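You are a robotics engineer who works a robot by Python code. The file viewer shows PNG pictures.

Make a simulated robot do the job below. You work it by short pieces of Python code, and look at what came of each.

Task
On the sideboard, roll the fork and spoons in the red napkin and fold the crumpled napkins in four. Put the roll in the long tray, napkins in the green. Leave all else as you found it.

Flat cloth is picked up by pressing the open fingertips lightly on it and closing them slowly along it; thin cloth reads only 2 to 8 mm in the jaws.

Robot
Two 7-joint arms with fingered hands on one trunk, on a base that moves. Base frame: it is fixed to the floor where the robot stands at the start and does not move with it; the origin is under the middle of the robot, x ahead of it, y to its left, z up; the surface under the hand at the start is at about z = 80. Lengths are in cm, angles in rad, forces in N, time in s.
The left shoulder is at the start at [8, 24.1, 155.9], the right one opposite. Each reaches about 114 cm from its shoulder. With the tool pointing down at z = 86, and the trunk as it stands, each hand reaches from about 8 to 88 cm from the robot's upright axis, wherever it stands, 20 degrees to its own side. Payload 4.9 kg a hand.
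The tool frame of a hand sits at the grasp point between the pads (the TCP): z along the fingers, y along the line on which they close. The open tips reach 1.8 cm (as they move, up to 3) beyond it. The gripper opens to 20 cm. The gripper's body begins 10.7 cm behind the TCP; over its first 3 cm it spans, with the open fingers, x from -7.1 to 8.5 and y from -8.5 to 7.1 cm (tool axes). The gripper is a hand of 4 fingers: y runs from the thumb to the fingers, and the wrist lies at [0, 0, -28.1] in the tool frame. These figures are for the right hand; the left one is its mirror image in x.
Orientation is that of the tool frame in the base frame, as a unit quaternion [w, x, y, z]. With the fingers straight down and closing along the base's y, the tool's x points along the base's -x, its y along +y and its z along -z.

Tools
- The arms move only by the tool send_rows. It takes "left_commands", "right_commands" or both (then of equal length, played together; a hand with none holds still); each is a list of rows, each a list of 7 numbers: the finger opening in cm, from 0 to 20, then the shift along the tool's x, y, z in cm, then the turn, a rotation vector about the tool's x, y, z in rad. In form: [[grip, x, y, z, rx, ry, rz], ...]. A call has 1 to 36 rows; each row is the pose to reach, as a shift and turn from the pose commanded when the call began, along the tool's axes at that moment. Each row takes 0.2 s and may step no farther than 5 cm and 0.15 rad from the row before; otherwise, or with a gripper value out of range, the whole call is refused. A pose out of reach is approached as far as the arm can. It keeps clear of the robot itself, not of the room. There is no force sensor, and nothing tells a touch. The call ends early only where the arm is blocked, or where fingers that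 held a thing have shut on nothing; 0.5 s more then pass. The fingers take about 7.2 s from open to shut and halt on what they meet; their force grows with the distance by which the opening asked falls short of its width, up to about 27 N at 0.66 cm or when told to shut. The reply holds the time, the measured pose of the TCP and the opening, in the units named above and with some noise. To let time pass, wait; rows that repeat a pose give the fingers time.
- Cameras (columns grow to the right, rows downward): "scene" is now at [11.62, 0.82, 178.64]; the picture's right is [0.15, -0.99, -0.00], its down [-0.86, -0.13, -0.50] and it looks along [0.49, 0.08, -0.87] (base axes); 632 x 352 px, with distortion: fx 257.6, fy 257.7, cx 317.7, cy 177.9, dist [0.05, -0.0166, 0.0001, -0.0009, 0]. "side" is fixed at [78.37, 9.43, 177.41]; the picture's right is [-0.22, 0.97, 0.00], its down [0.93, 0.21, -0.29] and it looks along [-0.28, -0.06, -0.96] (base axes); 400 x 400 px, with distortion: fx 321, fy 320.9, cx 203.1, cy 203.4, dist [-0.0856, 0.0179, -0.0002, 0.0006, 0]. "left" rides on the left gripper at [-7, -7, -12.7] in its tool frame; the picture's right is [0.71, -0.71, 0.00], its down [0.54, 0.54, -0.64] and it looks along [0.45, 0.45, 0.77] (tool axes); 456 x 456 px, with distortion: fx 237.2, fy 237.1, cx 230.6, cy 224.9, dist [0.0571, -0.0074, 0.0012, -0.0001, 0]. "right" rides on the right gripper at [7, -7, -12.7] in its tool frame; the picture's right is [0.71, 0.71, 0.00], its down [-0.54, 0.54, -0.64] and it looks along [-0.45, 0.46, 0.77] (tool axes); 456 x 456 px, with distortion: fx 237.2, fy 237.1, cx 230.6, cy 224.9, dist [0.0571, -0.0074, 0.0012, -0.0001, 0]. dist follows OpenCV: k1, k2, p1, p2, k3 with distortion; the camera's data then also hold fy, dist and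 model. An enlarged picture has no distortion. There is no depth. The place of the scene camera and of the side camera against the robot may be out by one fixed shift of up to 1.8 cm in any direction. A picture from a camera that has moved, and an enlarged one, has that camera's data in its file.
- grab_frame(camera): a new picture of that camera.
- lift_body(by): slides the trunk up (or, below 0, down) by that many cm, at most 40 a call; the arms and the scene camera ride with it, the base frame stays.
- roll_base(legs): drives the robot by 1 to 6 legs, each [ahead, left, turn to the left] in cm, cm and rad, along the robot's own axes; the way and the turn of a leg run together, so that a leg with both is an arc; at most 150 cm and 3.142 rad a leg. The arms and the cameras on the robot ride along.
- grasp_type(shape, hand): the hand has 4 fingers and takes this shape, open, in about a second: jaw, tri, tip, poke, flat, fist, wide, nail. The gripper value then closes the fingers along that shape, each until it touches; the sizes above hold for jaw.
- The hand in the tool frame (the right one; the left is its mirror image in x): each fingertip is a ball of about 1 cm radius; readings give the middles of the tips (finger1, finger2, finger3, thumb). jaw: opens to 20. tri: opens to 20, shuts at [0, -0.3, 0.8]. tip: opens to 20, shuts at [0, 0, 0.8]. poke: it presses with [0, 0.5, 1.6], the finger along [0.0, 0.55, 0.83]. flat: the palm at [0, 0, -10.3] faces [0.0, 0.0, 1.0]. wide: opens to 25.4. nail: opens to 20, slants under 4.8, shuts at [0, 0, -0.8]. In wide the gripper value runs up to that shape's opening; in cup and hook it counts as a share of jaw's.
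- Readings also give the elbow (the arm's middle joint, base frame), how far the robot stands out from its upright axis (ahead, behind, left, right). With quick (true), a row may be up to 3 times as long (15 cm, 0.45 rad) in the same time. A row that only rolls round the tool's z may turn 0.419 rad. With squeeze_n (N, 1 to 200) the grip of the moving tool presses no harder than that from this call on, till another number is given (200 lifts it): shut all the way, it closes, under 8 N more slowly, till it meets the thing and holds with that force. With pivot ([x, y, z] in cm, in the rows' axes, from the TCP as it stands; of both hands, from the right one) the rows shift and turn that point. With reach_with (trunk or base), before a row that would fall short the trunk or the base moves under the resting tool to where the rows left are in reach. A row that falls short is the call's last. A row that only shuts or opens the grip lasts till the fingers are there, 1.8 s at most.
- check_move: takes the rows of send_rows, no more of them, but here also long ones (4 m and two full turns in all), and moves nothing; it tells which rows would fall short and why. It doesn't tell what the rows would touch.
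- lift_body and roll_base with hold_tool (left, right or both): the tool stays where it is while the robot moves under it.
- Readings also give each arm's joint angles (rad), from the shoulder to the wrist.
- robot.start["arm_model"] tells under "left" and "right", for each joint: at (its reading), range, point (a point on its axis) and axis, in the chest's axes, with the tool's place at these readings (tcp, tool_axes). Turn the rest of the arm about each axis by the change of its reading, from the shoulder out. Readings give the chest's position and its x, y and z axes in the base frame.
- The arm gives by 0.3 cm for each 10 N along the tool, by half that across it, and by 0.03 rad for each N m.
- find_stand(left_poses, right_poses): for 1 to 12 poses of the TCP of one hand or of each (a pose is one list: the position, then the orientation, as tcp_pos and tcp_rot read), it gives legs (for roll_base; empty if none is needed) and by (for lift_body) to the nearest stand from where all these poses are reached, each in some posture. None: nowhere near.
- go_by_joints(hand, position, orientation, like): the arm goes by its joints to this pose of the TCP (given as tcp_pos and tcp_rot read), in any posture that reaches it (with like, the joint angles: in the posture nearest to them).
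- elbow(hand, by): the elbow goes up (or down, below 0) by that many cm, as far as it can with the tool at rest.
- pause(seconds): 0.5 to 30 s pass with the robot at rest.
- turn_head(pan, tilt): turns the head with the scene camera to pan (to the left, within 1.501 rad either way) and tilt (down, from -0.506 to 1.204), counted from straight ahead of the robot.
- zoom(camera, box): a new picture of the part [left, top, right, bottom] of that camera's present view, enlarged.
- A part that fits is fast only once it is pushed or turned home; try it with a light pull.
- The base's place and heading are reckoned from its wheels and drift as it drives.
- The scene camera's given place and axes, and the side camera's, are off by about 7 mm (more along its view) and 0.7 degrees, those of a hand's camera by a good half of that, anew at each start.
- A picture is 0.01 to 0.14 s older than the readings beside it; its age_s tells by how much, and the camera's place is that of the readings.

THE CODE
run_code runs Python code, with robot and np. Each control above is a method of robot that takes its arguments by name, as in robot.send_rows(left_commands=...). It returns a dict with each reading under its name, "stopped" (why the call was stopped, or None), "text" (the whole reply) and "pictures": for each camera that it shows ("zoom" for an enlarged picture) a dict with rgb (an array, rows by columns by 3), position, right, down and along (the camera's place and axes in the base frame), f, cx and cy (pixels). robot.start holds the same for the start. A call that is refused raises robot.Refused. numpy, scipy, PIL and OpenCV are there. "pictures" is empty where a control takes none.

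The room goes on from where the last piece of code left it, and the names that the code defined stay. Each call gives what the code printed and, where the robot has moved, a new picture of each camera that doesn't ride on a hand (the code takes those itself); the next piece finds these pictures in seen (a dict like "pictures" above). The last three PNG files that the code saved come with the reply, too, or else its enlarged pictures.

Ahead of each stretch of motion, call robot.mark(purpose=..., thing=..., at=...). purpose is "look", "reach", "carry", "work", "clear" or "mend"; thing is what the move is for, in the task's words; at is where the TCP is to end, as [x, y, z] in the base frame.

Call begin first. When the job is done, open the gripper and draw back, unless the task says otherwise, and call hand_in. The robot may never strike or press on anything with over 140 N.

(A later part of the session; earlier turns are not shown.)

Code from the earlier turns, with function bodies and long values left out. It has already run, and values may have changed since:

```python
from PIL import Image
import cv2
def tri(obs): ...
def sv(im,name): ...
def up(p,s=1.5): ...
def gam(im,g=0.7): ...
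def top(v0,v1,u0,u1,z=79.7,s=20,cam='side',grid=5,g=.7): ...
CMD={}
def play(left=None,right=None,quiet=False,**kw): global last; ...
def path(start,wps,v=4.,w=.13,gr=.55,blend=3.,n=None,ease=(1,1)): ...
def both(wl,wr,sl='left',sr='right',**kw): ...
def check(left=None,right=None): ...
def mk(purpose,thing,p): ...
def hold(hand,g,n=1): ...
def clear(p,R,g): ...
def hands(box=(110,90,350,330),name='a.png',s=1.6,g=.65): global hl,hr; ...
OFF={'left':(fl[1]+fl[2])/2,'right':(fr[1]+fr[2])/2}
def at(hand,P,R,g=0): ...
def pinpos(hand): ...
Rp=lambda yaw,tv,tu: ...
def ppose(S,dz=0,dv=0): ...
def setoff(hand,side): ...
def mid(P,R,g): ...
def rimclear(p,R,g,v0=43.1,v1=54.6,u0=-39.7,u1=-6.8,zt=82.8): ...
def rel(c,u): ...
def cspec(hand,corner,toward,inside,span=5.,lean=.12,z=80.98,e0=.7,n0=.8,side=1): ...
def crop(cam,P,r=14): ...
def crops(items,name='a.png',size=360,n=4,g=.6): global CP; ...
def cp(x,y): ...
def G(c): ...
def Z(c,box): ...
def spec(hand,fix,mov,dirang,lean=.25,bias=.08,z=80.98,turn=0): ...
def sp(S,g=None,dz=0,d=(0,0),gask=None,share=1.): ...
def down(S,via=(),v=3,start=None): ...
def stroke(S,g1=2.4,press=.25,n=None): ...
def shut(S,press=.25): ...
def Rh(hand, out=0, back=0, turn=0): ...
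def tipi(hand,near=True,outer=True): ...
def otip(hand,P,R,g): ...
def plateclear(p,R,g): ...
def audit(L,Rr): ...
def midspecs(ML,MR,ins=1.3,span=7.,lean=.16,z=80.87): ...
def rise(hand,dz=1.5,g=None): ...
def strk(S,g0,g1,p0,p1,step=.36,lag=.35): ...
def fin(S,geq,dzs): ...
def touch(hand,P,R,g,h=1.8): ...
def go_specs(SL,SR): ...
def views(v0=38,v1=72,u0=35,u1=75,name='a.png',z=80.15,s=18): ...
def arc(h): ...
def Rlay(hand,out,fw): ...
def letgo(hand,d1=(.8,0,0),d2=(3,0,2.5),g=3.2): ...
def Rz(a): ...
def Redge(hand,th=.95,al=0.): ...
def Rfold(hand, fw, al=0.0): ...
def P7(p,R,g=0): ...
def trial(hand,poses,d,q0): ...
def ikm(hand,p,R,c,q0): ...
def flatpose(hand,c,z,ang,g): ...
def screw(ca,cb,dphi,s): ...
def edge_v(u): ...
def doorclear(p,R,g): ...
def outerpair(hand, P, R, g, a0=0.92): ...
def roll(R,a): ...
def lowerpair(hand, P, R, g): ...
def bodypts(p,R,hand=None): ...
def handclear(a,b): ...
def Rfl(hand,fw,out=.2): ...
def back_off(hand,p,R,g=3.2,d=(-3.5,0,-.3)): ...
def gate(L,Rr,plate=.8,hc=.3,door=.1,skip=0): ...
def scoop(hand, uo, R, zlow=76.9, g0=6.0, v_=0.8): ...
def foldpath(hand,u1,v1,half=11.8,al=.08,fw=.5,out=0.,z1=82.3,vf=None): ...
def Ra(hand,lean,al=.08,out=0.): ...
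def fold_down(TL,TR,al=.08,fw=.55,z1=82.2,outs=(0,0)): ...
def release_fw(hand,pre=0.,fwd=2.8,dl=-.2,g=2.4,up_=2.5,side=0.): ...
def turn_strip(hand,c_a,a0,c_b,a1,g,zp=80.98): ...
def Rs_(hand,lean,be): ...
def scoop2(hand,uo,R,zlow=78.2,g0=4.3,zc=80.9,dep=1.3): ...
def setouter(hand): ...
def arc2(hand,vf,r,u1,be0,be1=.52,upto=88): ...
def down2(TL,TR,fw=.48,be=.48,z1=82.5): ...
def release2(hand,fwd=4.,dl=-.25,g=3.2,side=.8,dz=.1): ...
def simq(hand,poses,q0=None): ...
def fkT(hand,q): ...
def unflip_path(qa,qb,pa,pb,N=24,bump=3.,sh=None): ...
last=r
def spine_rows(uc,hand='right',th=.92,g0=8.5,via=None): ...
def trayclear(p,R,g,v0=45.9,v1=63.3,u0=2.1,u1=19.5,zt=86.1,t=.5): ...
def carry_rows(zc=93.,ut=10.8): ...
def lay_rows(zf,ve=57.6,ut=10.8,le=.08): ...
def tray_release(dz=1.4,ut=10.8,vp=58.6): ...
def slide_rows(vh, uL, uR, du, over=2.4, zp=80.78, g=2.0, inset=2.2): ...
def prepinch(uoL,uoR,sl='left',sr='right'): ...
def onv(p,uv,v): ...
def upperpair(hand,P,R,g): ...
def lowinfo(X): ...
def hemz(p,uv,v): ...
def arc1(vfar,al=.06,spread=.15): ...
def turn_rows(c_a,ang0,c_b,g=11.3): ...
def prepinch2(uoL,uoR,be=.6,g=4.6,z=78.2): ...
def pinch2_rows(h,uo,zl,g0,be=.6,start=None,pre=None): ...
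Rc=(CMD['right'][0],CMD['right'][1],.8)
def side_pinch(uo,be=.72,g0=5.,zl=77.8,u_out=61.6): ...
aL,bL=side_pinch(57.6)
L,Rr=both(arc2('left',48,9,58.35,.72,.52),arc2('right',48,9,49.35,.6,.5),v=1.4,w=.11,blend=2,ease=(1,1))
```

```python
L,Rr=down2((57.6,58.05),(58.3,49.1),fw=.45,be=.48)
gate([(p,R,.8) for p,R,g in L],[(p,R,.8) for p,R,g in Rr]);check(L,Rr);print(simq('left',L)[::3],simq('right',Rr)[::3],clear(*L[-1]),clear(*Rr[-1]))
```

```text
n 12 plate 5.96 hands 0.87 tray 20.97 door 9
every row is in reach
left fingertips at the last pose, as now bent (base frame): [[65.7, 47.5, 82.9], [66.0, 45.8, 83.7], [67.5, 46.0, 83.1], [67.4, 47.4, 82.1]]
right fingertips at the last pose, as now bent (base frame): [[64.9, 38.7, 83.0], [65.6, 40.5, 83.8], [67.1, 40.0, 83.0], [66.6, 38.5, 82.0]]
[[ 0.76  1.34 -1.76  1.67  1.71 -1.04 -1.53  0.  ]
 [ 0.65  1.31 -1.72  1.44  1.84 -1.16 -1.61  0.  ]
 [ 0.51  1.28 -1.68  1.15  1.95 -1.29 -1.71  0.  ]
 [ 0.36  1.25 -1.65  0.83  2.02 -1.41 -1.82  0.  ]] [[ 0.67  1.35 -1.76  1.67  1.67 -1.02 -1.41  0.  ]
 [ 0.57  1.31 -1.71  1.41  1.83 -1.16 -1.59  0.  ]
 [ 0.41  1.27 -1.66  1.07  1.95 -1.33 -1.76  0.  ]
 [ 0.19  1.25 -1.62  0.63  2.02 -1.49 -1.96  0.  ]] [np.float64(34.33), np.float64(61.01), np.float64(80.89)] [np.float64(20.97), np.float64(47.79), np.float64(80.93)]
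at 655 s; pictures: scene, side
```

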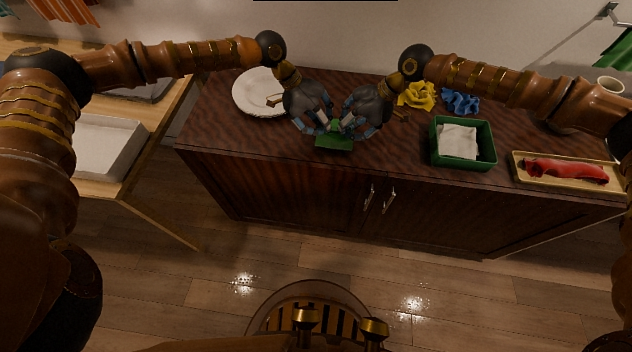

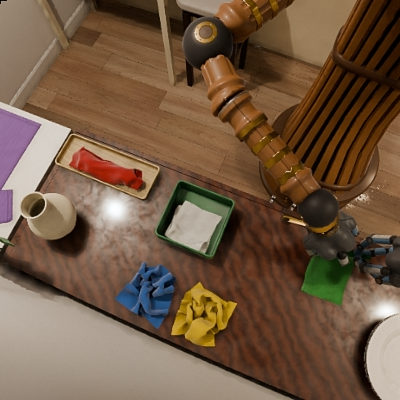

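```python
play(L,Rr,squeeze_n=8)
views(40,68,38,70,s=20)
hands(box=(110,40,350,330),s=1.3,name='b.png')
L,Rr=release2('left'),release2('right')
audit(L,Rr);print([handclear(a,b) for a,b in zip(L,Rr)]);check(L,Rr)
```

```text
left t 657.6 pos [58.01 57.33 83.28] err [-0.02 -0.07  0.02] rerr [-0.004 -0.004 -0.001] grip 1.87 q [0.349, 1.239, -1.635, 0.801, 2.016, -1.428, -1.833] elb [ 30.  86. 118.]
right t 657.6 pos [58.75 49.84 83.24] err [ 0.16  0.02 -0.06] rerr [ 0.005 -0.004 -0.002] grip 2.26 q [0.152, 1.244, -1.595, 0.548, 2.021, -1.524, -1.991] elb [ 32.  25. 119.]
n 13 plate 4.46 hands 0.03 green tray L/R 33.49 20.13 lowest 80.04 80.09
[0.03, 0.19, 0.35, 0.41, 0.6, 0.84, 1.08, 1.34, 1.72, 2.11, 2.49, 2.78, 2.87]
every row is in reach
left fingertips at the last pose, as now bent (base frame): [[70.6, 48.2, 85.5], [70.7, 46.5, 86.4], [72.4, 46.7, 86.1], [72.5, 48.1, 85.1]]
right fingertips at the last pose, as now bent (base frame): [[69.2, 36.4, 85.6], [69.7, 38.3, 86.5], [71.4, 37.7, 86.0], [71.2, 36.2, 85.0]]
at 658 s; pictures: scene, side, a.png, b.png
```

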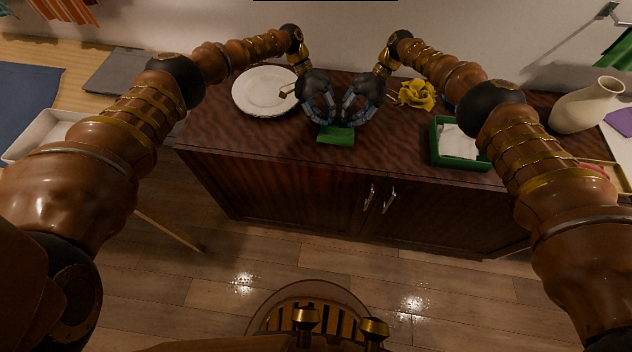

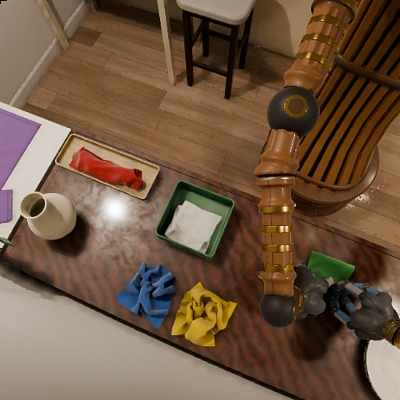

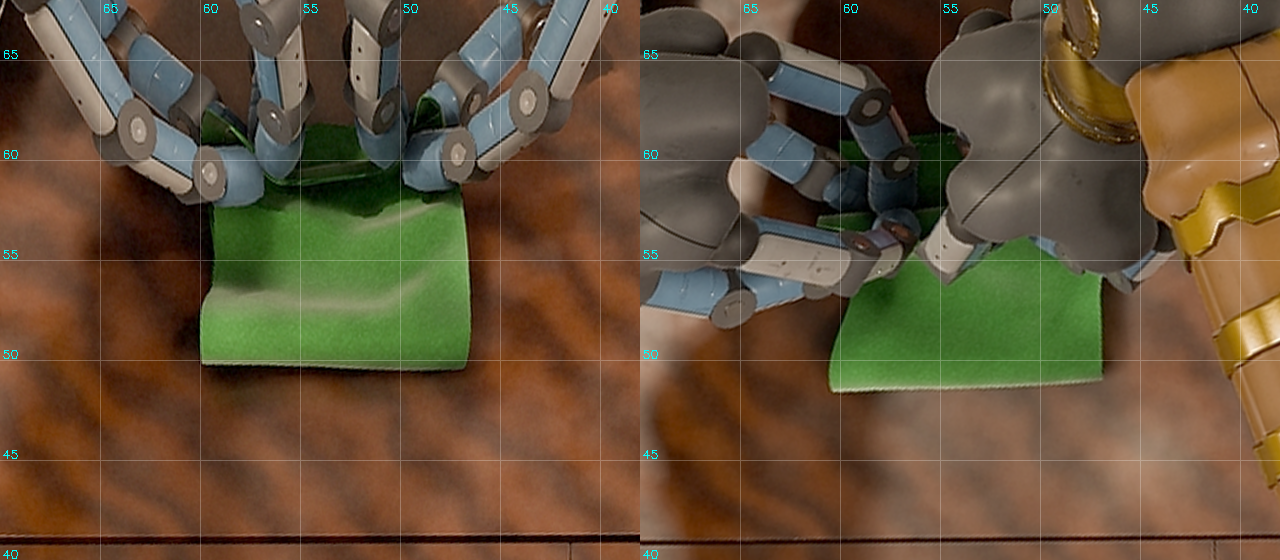

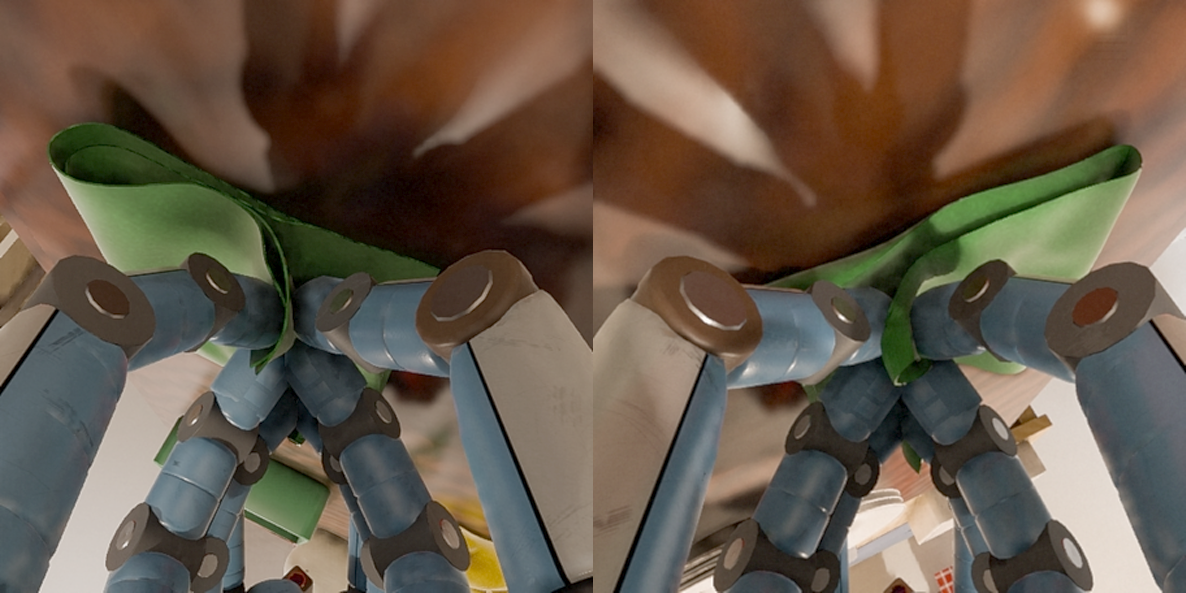

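```python
L,Rr=release2('left',dz=.35,g=3.),release2('right',dz=.45,g=3.)
audit(L,Rr)
mk('clear','green napkin',Rr[-1][0])
play(L,Rr)
views(40,68,38,70,s=20)
```

```text
n 13 plate 4.52 hands 0.16 green tray L/R 33.55 20.15 lowest 80.18 80.27
left t 661.0 pos [62.61 58.92 86.18] err [-0.02  0.02  0.04] rerr [-0.002 -0.     0.001] grip 3.0 q [0.45, 1.299, -1.66, 0.981, 1.932, -1.236, -1.836] elb [ 29.  90. 121.]
right t 661.0 pos [63.25 48.35 86.12] err [ 0.06  0.02 -0.03] rerr [0.003 0.004 0.005] grip 2.92 q [0.297, 1.307, -1.634, 0.815, 1.934, -1.321, -1.951] elb [ 32.  18. 121.]
at 661 s; pictures: scene, side, a.png
```

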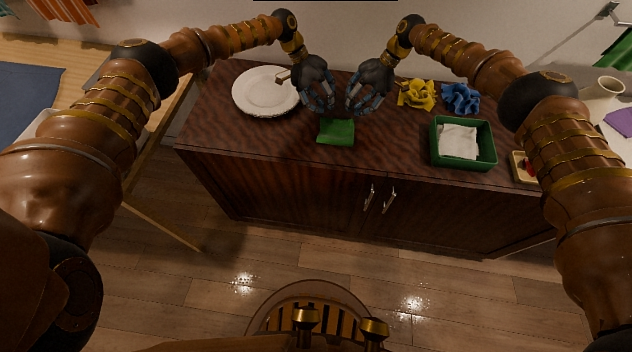

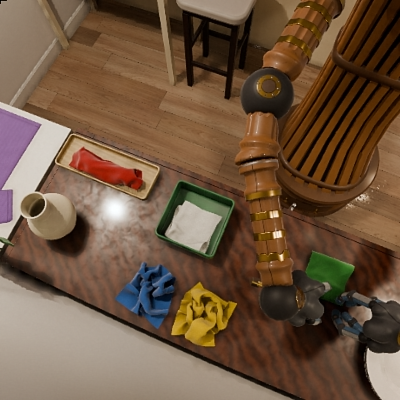

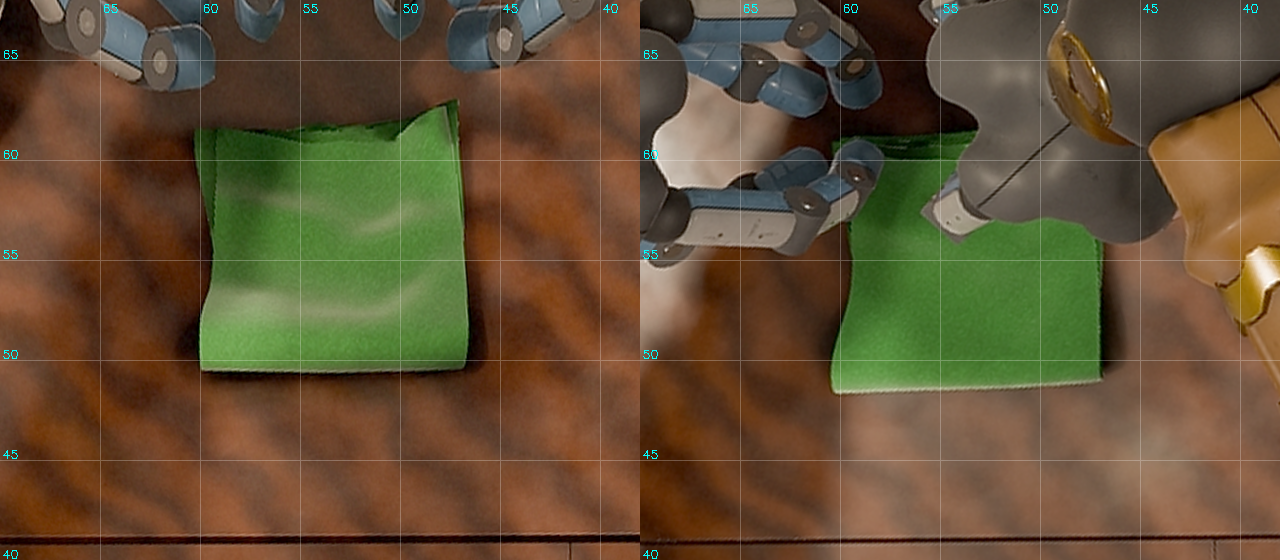

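```python
def square_rows(vs,uc,ang=0.,ut=53.6,zp=81.15,g=5.4):
    h='right';p0,R0,g0=CMD[h];c=np.array([vs+7.6,uc])
    d=path(h,[flatpose(h,c+[1.5,-1.5],85.3,ang,g),flatpose(h,c,83.3,ang,g),flatpose(h,c,82.2,ang,g),flatpose(h,c,zp,ang,g)],v=[1.6,1.2,.9,.45],w=.12,blend=1.,ease=(.5,1))
    s=path(d[-1],[flatpose(h,[44.6,ut],zp,0,g)],v=1.6,ease=(1,1))
    pl=CMD['left']
    L=path('left',[(pl[0]+[-1.5,4,3.5],Rs_('left',.1,.4),3.),mid([57,70,91],Rh('left',.3,.1),2.4)],v=2.2,blend=2,ease=(.5,1))
    return L,d,s
L,d_,s_=square_rows(49.2,53.5)
gate(L,d_+s_);check(L+[L[-1]]*(len(d_+s_)-len(L)),d_+s_);print(simq('right',d_+s_)[::5])
mk('reach','green napkin',d_[-1][0])
play(L,d_,quiet=True)
mk('work','green napkin',s_[-1][0])
play(None,s_)
views(30,58,38,70,s=20)
```

```text
n 22 plate 4.41 hands 2.84 tray 20.8 door 9
every row is in reach
left fingertips at the last pose, as now bent (base frame): [[66.5, 61.4, 90.3], [65.8, 58.1, 91.3], [69.3, 57.6, 91.7], [70.0, 60.8, 90.7]]
right fingertips at the last pose, as now bent (base frame): [[51.0, 43.9, 81.1], [51.6, 47.4, 81.1], [55.0, 46.8, 81.1], [54.4, 43.4, 81.1]]
[[ 0.3   1.32 -1.66  0.87  1.9  -1.29 -1.89  0.  ]
 [ 0.23  1.47 -1.9   1.23  1.58 -1.23 -1.32  0.  ]
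 [ 0.2   1.43 -1.92  1.21  1.56 -1.2  -1.31  0.  ]
 [ 0.26  1.45 -1.94  1.39  1.51 -1.18 -1.18  0.  ]
 [ 0.31  1.47 -1.98  1.62  1.43 -1.17 -0.98  0.  ]]
right t 666.2 pos [44.68 53.62 82.16] err [0.08 0.02 0.21] rerr [ 0.001 -0.006  0.001] grip 5.26 q [0.3, 1.506, -2.016, 1.649, 1.449, -1.131, -0.949] elb [ 34.  17. 128.]
at 666 s; pictures: scene, side, a.png
```

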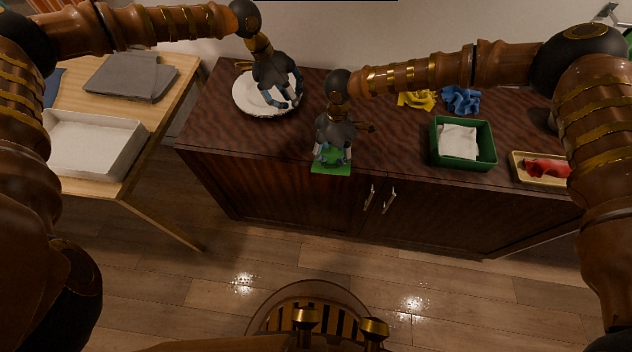

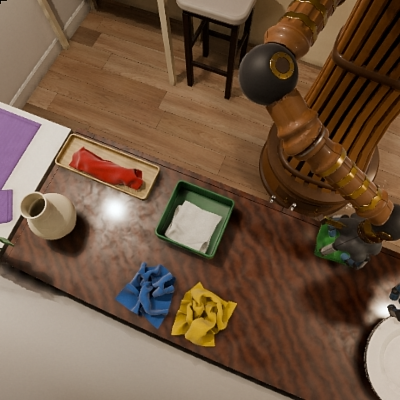

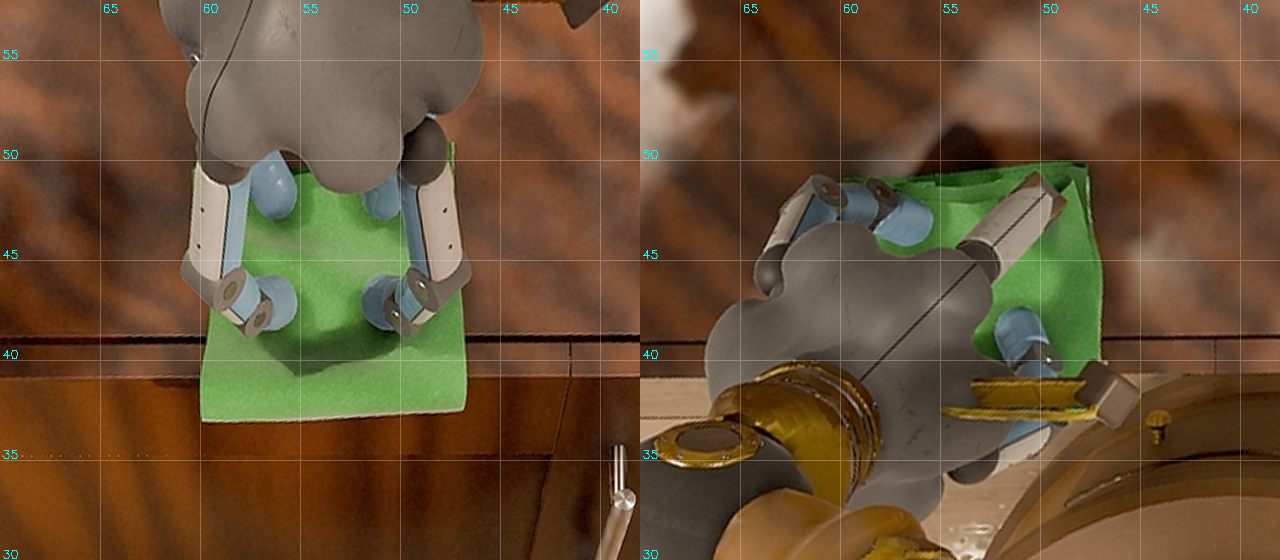

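```python
def spine_rows(uc,hand='right',th=.92,g0=8.5,zl=77.9):
    R=Redge(hand,th,0.);ev=edge_v(uc);p0,R0,gc=CMD[hand]
    w=[(p0+[0,0,2.4],R0,gc),lowerpair(hand,[35,uc,84],Redge(hand,.5,0),7.),lowerpair(hand,[ev-6.2,uc,79.5],Redge(hand,.85,0),g0),lowerpair(hand,[ev-3.6,uc,zl],R,g0),lowerpair(hand,[ev-1.25,uc,zl],R,g0)]
    a=path(hand,w,v=[1.2,2.2,2,1.6,1.1],w=.13,blend=1.5,ease=(.5,.7))
    b=path(a[-1],[lowerpair(hand,[ev-1.25,uc,79.2],R,4.),lowerpair(hand,[ev-1.7,uc,79.65],R,2.6)],v=1,gr=.55,blend=.3,ease=(0,0))
    return a,b
a_,b_=spine_rows(53.5)
gate([],(a_+b_)[3:]);check(None,a_+b_);print(simq('right',a_)[::3]);lowinfo(a_[::2])
```

```text
n 22 plate 6.68 hands 8.33 tray 26.94 door 0.21
every row is in reach
right fingertips at the last pose, as now bent (base frame): [[45.1, 44.0, 78.9], [45.9, 49.1, 78.9], [49.0, 48.6, 83.0], [48.2, 43.5, 82.9]]
[[ 0.3   1.5  -2.01  1.64  1.47 -1.13 -0.97  0.  ]
 [ 0.33  1.56 -2.04  1.88  1.2  -1.14 -0.67  0.  ]
 [ 0.28  1.51 -2.15  2.16  0.66 -1.41 -0.21  0.  ]
 [ 0.15  1.39 -2.34  2.13  0.28 -1.68  0.02  0.  ]
 [ 0.15  1.39 -2.36  2.06  0.25 -1.63  0.02  0.  ]]
[42.  51.  81.7] [47.2 51.  81.7] door 9 handle 10.93 g 5.4
[41.  50.9 83.6] [46.4 50.9 84. ] door 9 handle 11.91 g 5.6
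[37.6 50.6 83.8] [43.2 50.6 85.7] door 9 handle 11.49 g 6.4
[34.7 50.2 83.1] [40.2 50.2 86.6] door 9 handle 10.82 g 7.2
[33.5 49.9 80.2] [38.5 49.9 85.4] door 9 handle 9.34 g 8.3
[35.6 49.8 78.1] [40.2 49.8 84. ] door 2.57 handle 8.04 g 8.5
[37.7 49.8 77.9] [42.2 49.8 83.8] door 0.56 handle 7.66 g 8.5
at 666 s; pictures: scene, side
```

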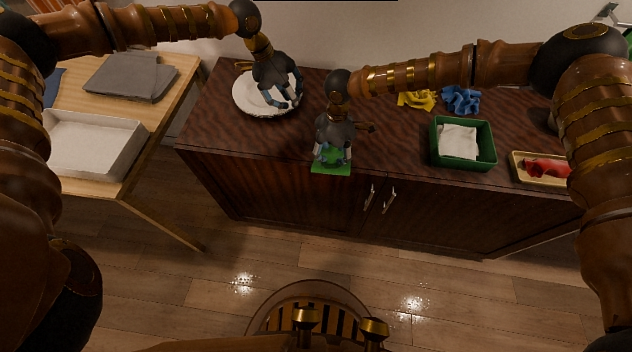

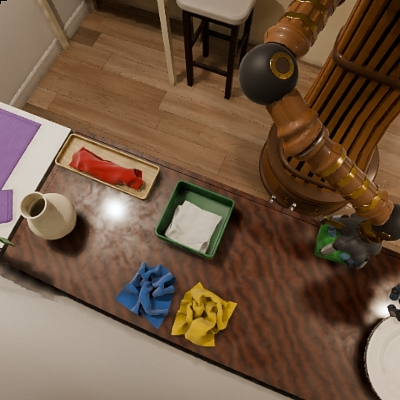

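```python
mk('reach','green napkin',b_[-1][0])
play(right=a_+b_,squeeze_n=8,quiet=True)
play(right=hold('right',0,2),squeeze_n=8)
OFF['right']=np.array(last['right_fingertips']).mean(0);print(last['right_fingertips'],pinpos('right'))
hr=Z('right',[60,40,420,400])
sv(np.hstack([cv2.resize(gam(up(hr,1.2),.7),(600,600)),top(30,60,38,68,z=80.5,s=20)]),'a.png')
```

```text
right t 674.6 pos [37.82 53.57 81.45] err [-0.09  0.07  0.02] rerr [-0.003  0.005  0.005] grip 0.0 q [0.093, 1.424, -2.386, 2.089, 0.29, -1.66, 0.084] elb [ 34.  26. 124.]
[[1.34, 0.37, 1.02], [0.35, 1.35, 1.1], [-0.98, -0.17, 1.19], [0.07, -1.08, 0.97]] [38.62421678 53.44519922 80.60454697]
at 675 s; pictures: scene, side, a.png
```

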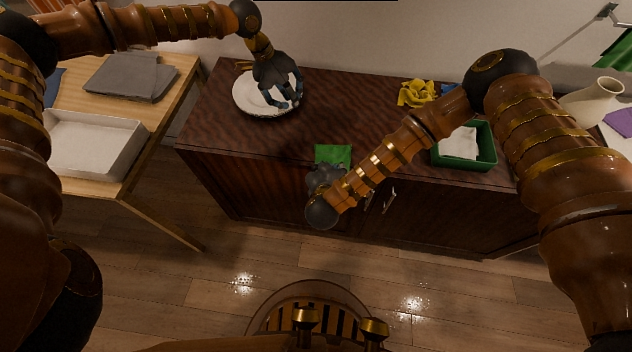

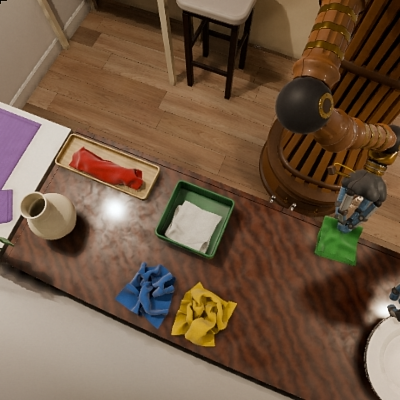

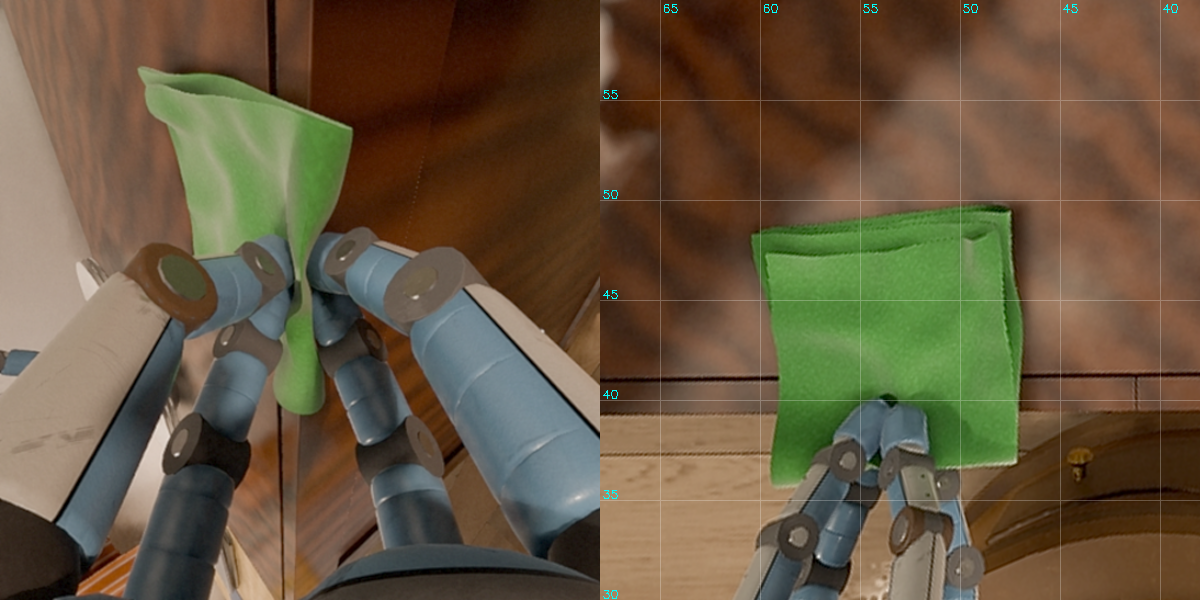

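```python
crops([('scene',[54,10.8,83],27),('side',[54,10.8,83],42)],size=850,n=2,name='b.png',g=.9)
```

```text
at 675 s; pictures: b.png
```

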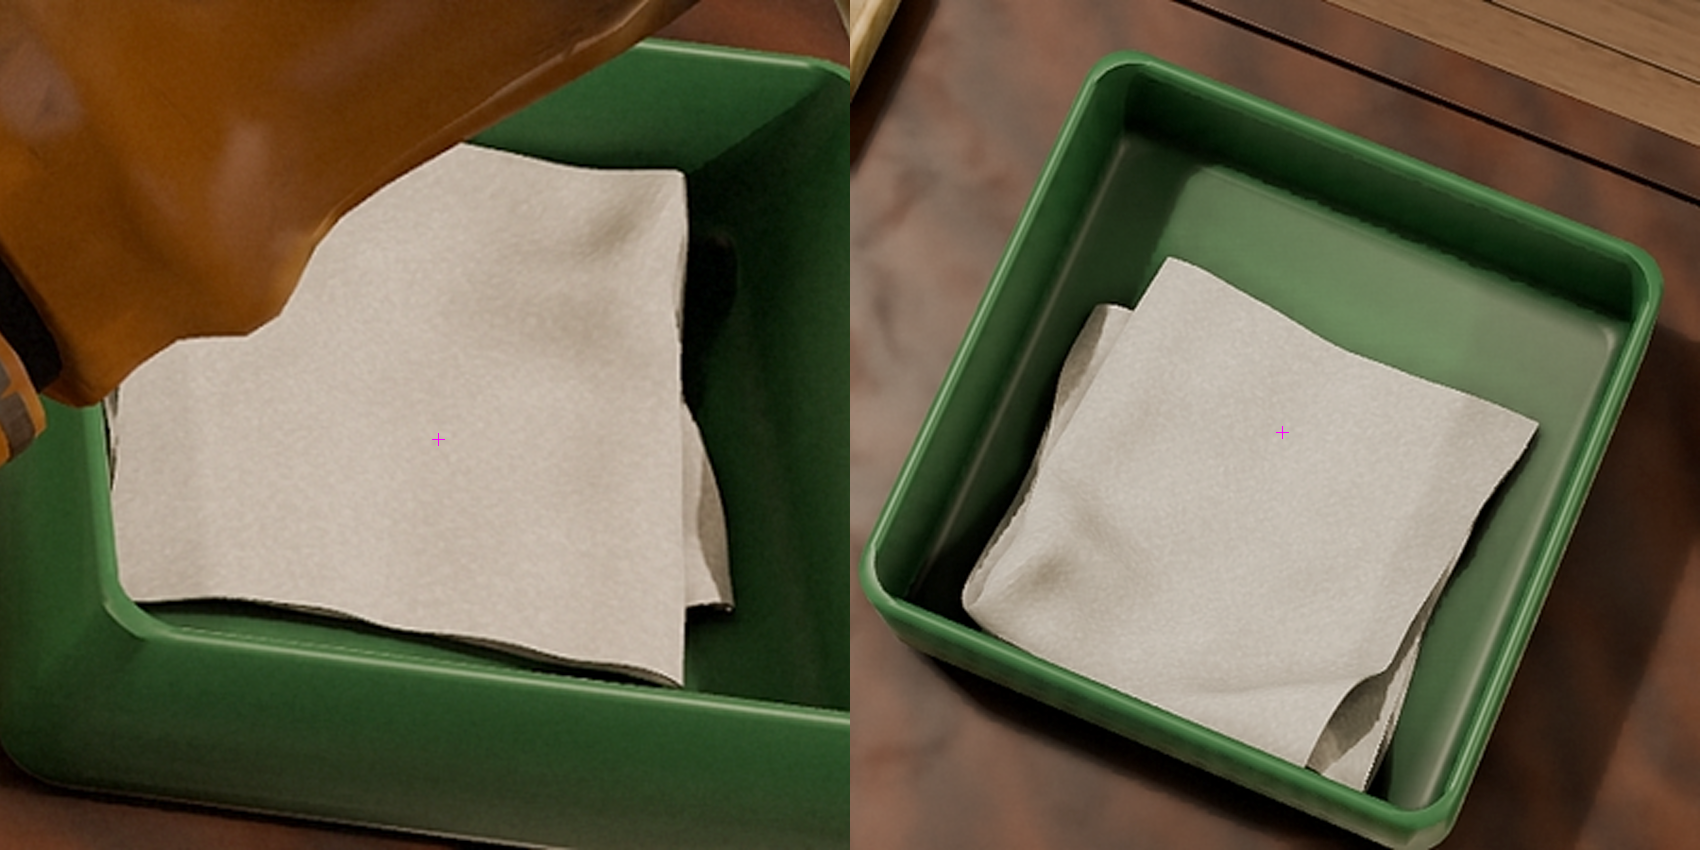

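```python
print('near right top',tri([cp(684,684),cp(1168,258)]))
print('near right low',tri([cp(733,606),cp(1100,306)]))
print('far right',tri([cp(682,173),cp(966,606)]))
print('dimple',tri([cp(610,228),cp(1045,572)]))
```

```text
near right top (array([49.83,  5.04, 80.93]), [0.01, 0.01])
near right low (array([52.09,  3.73, 80.98]), [0.01, 0.01])
far right (array([62.56,  4.42, 83.08]), [0.05, 0.05])
dimple (array([60.72,  6.16, 82.99]), [0.1, 0.1])
at 675 s; pictures: none, as the robot has not moved
```

```python
def carry_far(zf,ut=10.8,ve=52.0):
    P0=pinpos('right');h='right'
    w=[at(h,P0+[-.3,0,1.6],Redge(h,.9,0),0),at(h,P0+[1.5,-.5,8],Redge(h,.65,0),0),at(h,[46,P0[1]-6,95.5],Redge(h,.4,0),0),at(h,[63,25,99.5],Redge(h,.15,0),0),at(h,[67,ut+3,98],Redge(h,.1,0),0),at(h,[66.8,ut,95],Redge(h,.1,0),0)]
    a=path(h,w,v=[1.2,2.,2.4,3.,2.2,1.3],w=.1,blend=3.,ease=(.5,1.5))
    w=[at(h,[61.2,ut,92.8],Redge(h,.1,0),0),at(h,[55.8,ut,max(89.5,zf+4.5)],Redge(h,.1,0),0),at(h,[ve+.9,ut,zf+2.6],Redge(h,0,0),0),at(h,[ve,ut,zf],Redge(h,-.08,0),0)]
    return a,path(a[-1],w,v=[1.6,1.6,1.2,.8],w=.08,blend=2.,ease=(1,1.5))
a_,b_=carry_far(83.6)
check(None,a_+b_);print(simq('right',a_+b_)[::6]);print(min(trayclear(*r) for r in a_+b_),min(handclear(CMD['left'],r) for r in a_))
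```

```text
every row is in reach
right fingertips at the last pose, as now bent (base frame): [[52.1, 1.4, 83.6], [52.3, 2.8, 83.6], [54.2, 2.4, 83.4], [53.9, 1.0, 83.6]]
[[ 0.1   1.43 -2.38  2.1   0.29 -1.65  0.08  0.  ]
 [ 0.35  1.7  -2.1   2.17  0.81 -1.28 -0.27  0.  ]
 [ 0.6   1.83 -1.98  1.96  1.31 -1.04 -0.89  0.  ]
 [ 0.7   1.77 -1.92  1.54  1.67 -1.12 -1.53  0.  ]
 [ 0.73  1.69 -1.91  1.21  1.76 -1.21 -1.9   0.  ]
 [ 0.76  1.65 -1.93  1.18  1.75 -1.18 -1.96  0.  ]
 [ 0.9   1.67 -1.98  1.48  1.66 -1.08 -1.79  0.  ]
 [ 0.92  1.62 -2.05  1.53  1.66 -1.1  -1.77  0.  ]]
2.3 11.4
at 675 s; pictures: scene, side
```

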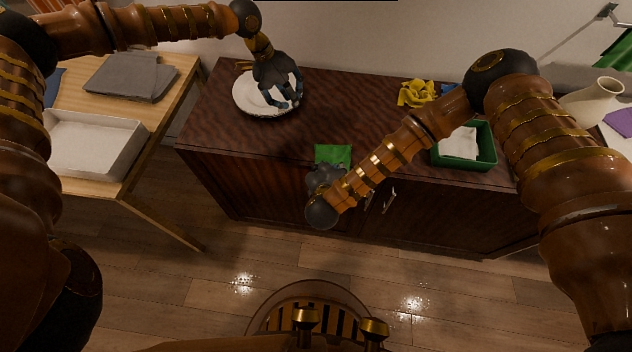

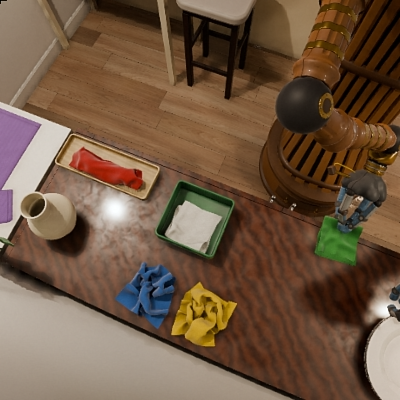

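```python
mk('carry','green napkin',b_[-1][0])
play(right=a_,squeeze_n=8)
crops([('scene',[66,10.8,89],40),('side',[66,10.8,89],50)],size=600,n=2)
```

```text
right t 682.2 pos [66.96 10.85 96.11] err [ 0.05 -0.01  0.02] rerr [ 0.001 -0.001 -0.002] grip 0.0 q [0.756, 1.674, -1.948, 1.203, 1.768, -1.162, -1.936] elb [ 25.  -1. 136.]
at 682 s; pictures: scene, side, a.png
```

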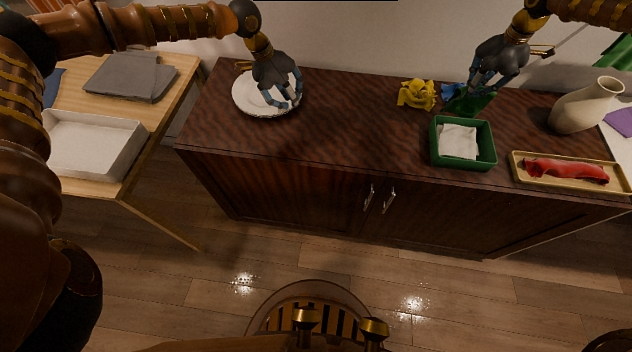

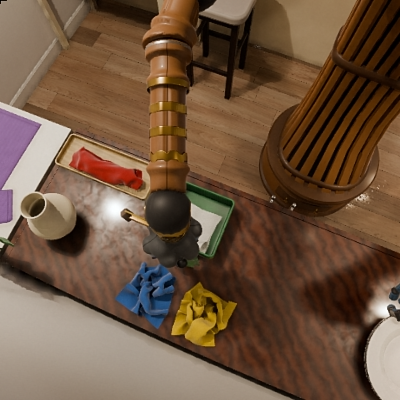

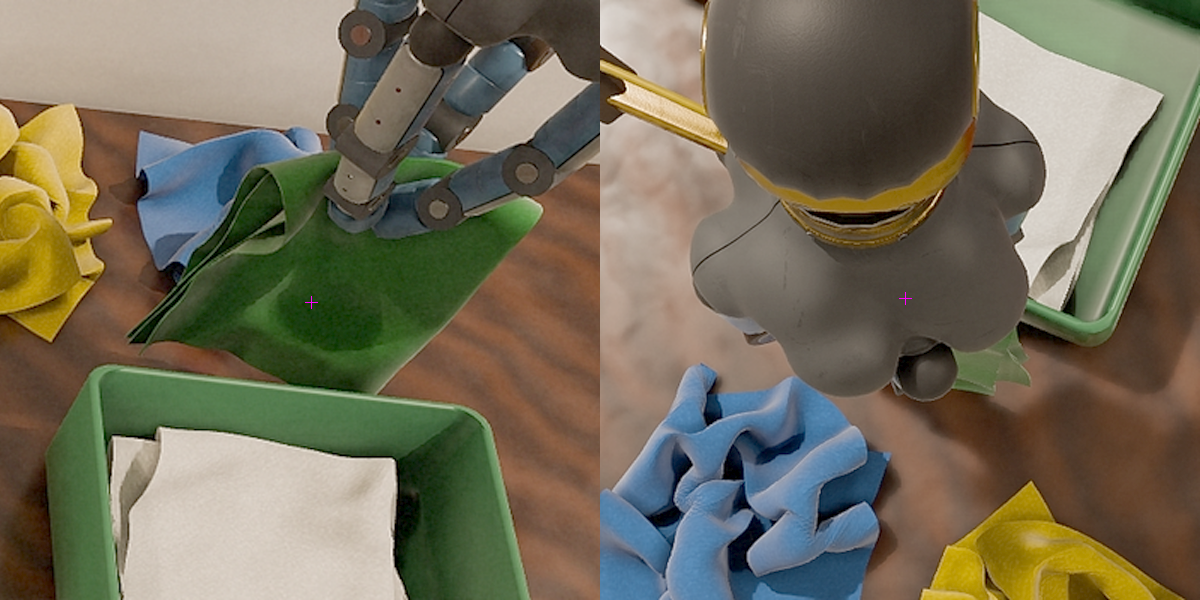

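```python
play(right=b_,squeeze_n=8)
hr=Z('right',[60,40,420,400])
crops([('scene',[54,10.8,83],32),('side',[54,10.8,83],45)],size=600,n=2,name='b.png')
sv(np.hstack([np.array(Image.open('b.png')),cv2.resize(gam(up(hr,1.2),.7),(600,600))]),'b.png')
def tray_release_near(dz=1.0,ut=10.8,vp=51.0):
    h='right';P0=pinpos(h);z=P0[2]+dz
    a=path(h,[at(h,[vp,ut,z],Redge(h,-.15,0),0)],v=.7,w=.08,ease=(.5,0))
    b=[at(h,[vp-.25*i,ut,z],Redge(h,-.15-.05*i,0),2.6) for i in(1,2,3)]
    c=path(b[-1],[at(h,[vp-1.5,ut,z+.3],Redge(h,-.48,0),2.6),at(h,[vp-2.4,ut,z+3.4],Redge(h,-.45,0),2.6),at(h,[50,ut+8,94],Redge(h,-.2,0),2.6)],v=[.5,1.2,2.4],w=.09,blend=.8,ease=(0,1))
    return a,b,c
a_,b_,c_2=tray_release_near()
print([float(trayclear(*r)) for r in a_+b_+c_2]);check(None,a_+b_+c_2)
```

```text
right t 686.5 pos [52.32 10.83 84.69] err [ 0.02 -0.03  0.04] rerr [-0.004 -0.003 -0.004] grip 0.0 q [0.88, 1.625, -2.103, 1.492, 1.721, -1.108, -1.789] elb [ 22.  -5. 133.]
[2.3, 2.24, 2.15, 1.35, 1.33, 1.3, 1.3, 1.31, 1.29, 1.63, 2.58, 3.91, 4.52, 5.39, 6.44, 6.81]
every row is in reach
right fingertips at the last pose, as now bent (base frame): [[51.5, 9.6, 94.1], [51.8, 11.1, 94.1], [53.6, 10.7, 93.5], [53.3, 9.2, 93.9]]
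at 686 s; pictures: scene, side, b.png
```

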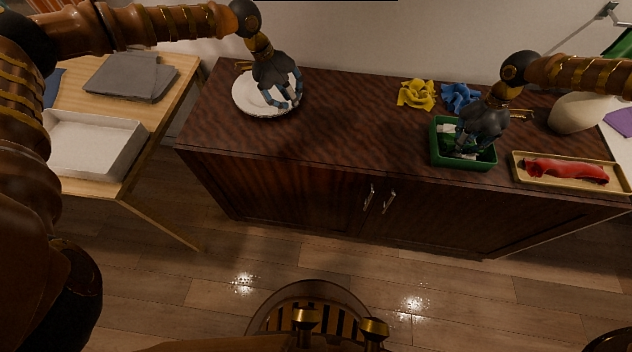

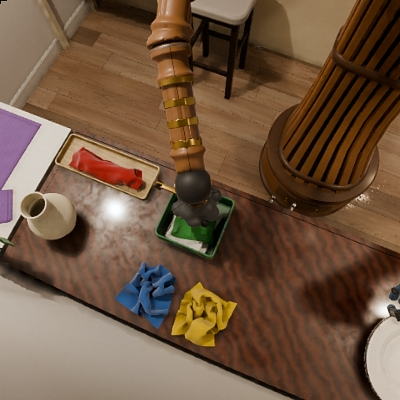

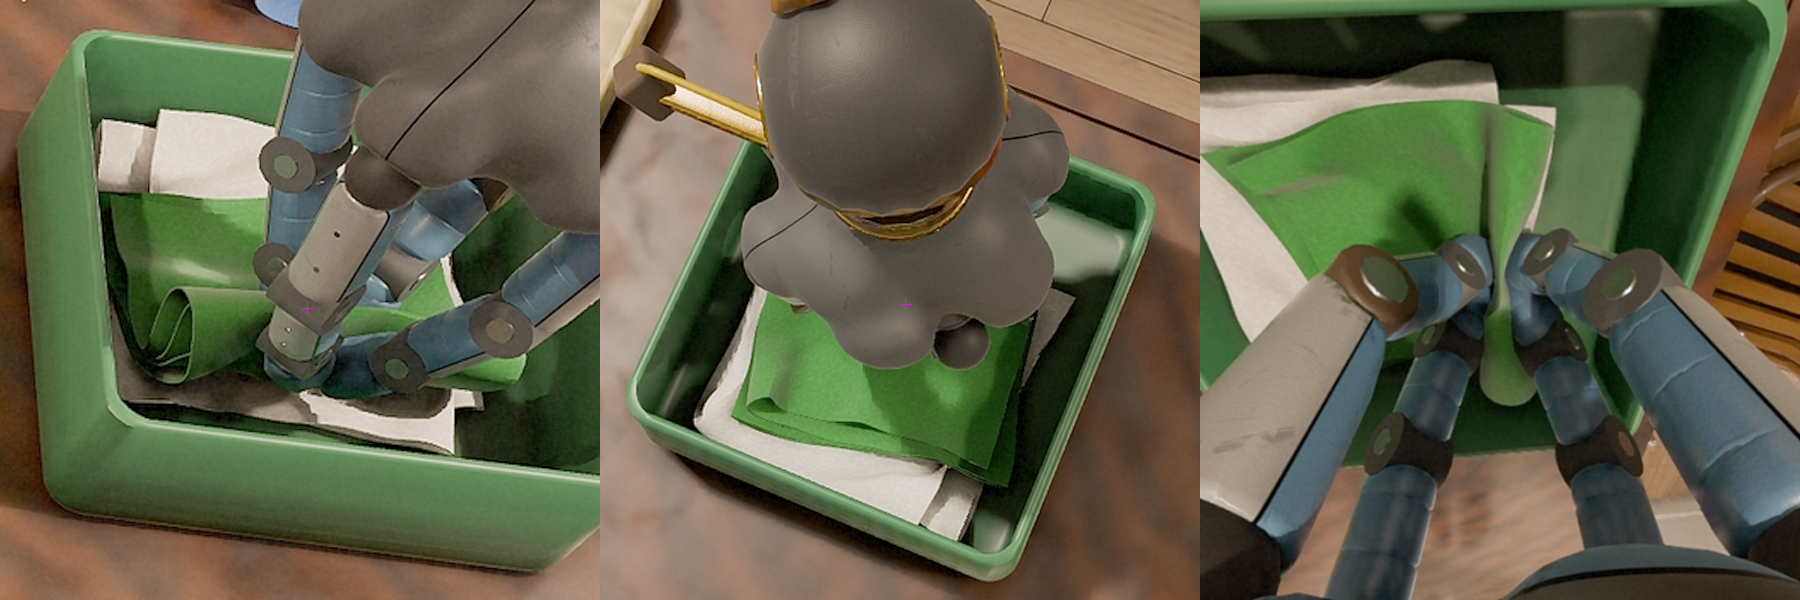

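```python
a_,b_,c_2=tray_release_near(dz=.7,vp=50.9)
assert min(trayclear(*r) for r in a_+b_+c_2)>.6
play(right=a_,squeeze_n=8,quiet=True)
mk('clear','green napkin',c_2[-1][0])
play(right=b_+c_2)
hr=Z('right',[60,40,420,400])
crops([('scene',[54,10.8,83],32),('side',[54,10.8,83],45)],size=600,n=2,name='b.png')
sv(np.hstack([np.array(Image.open('b.png')),cv2.resize(gam(up(hr,1.2),.7),(600,600))]),'b.png')
views(66,90,13,35,s=34,z=80.3)
crops([('scene',[79,24.5,81.5],22),('side',[79,24.5,81.5],38)],size=800,n=2,name='c.png')
```

```text
right t 690.4 pos [50.47 18.91 95.02] err [0.04 0.05 0.02] rerr [-0.003  0.003  0.003] grip 2.61 q [0.803, 1.744, -1.998, 1.569, 1.89, -1.307, -1.702] elb [ 24.  -2. 139.]
at 690 s; pictures: scene, side, b.png, a.png, c.png
```

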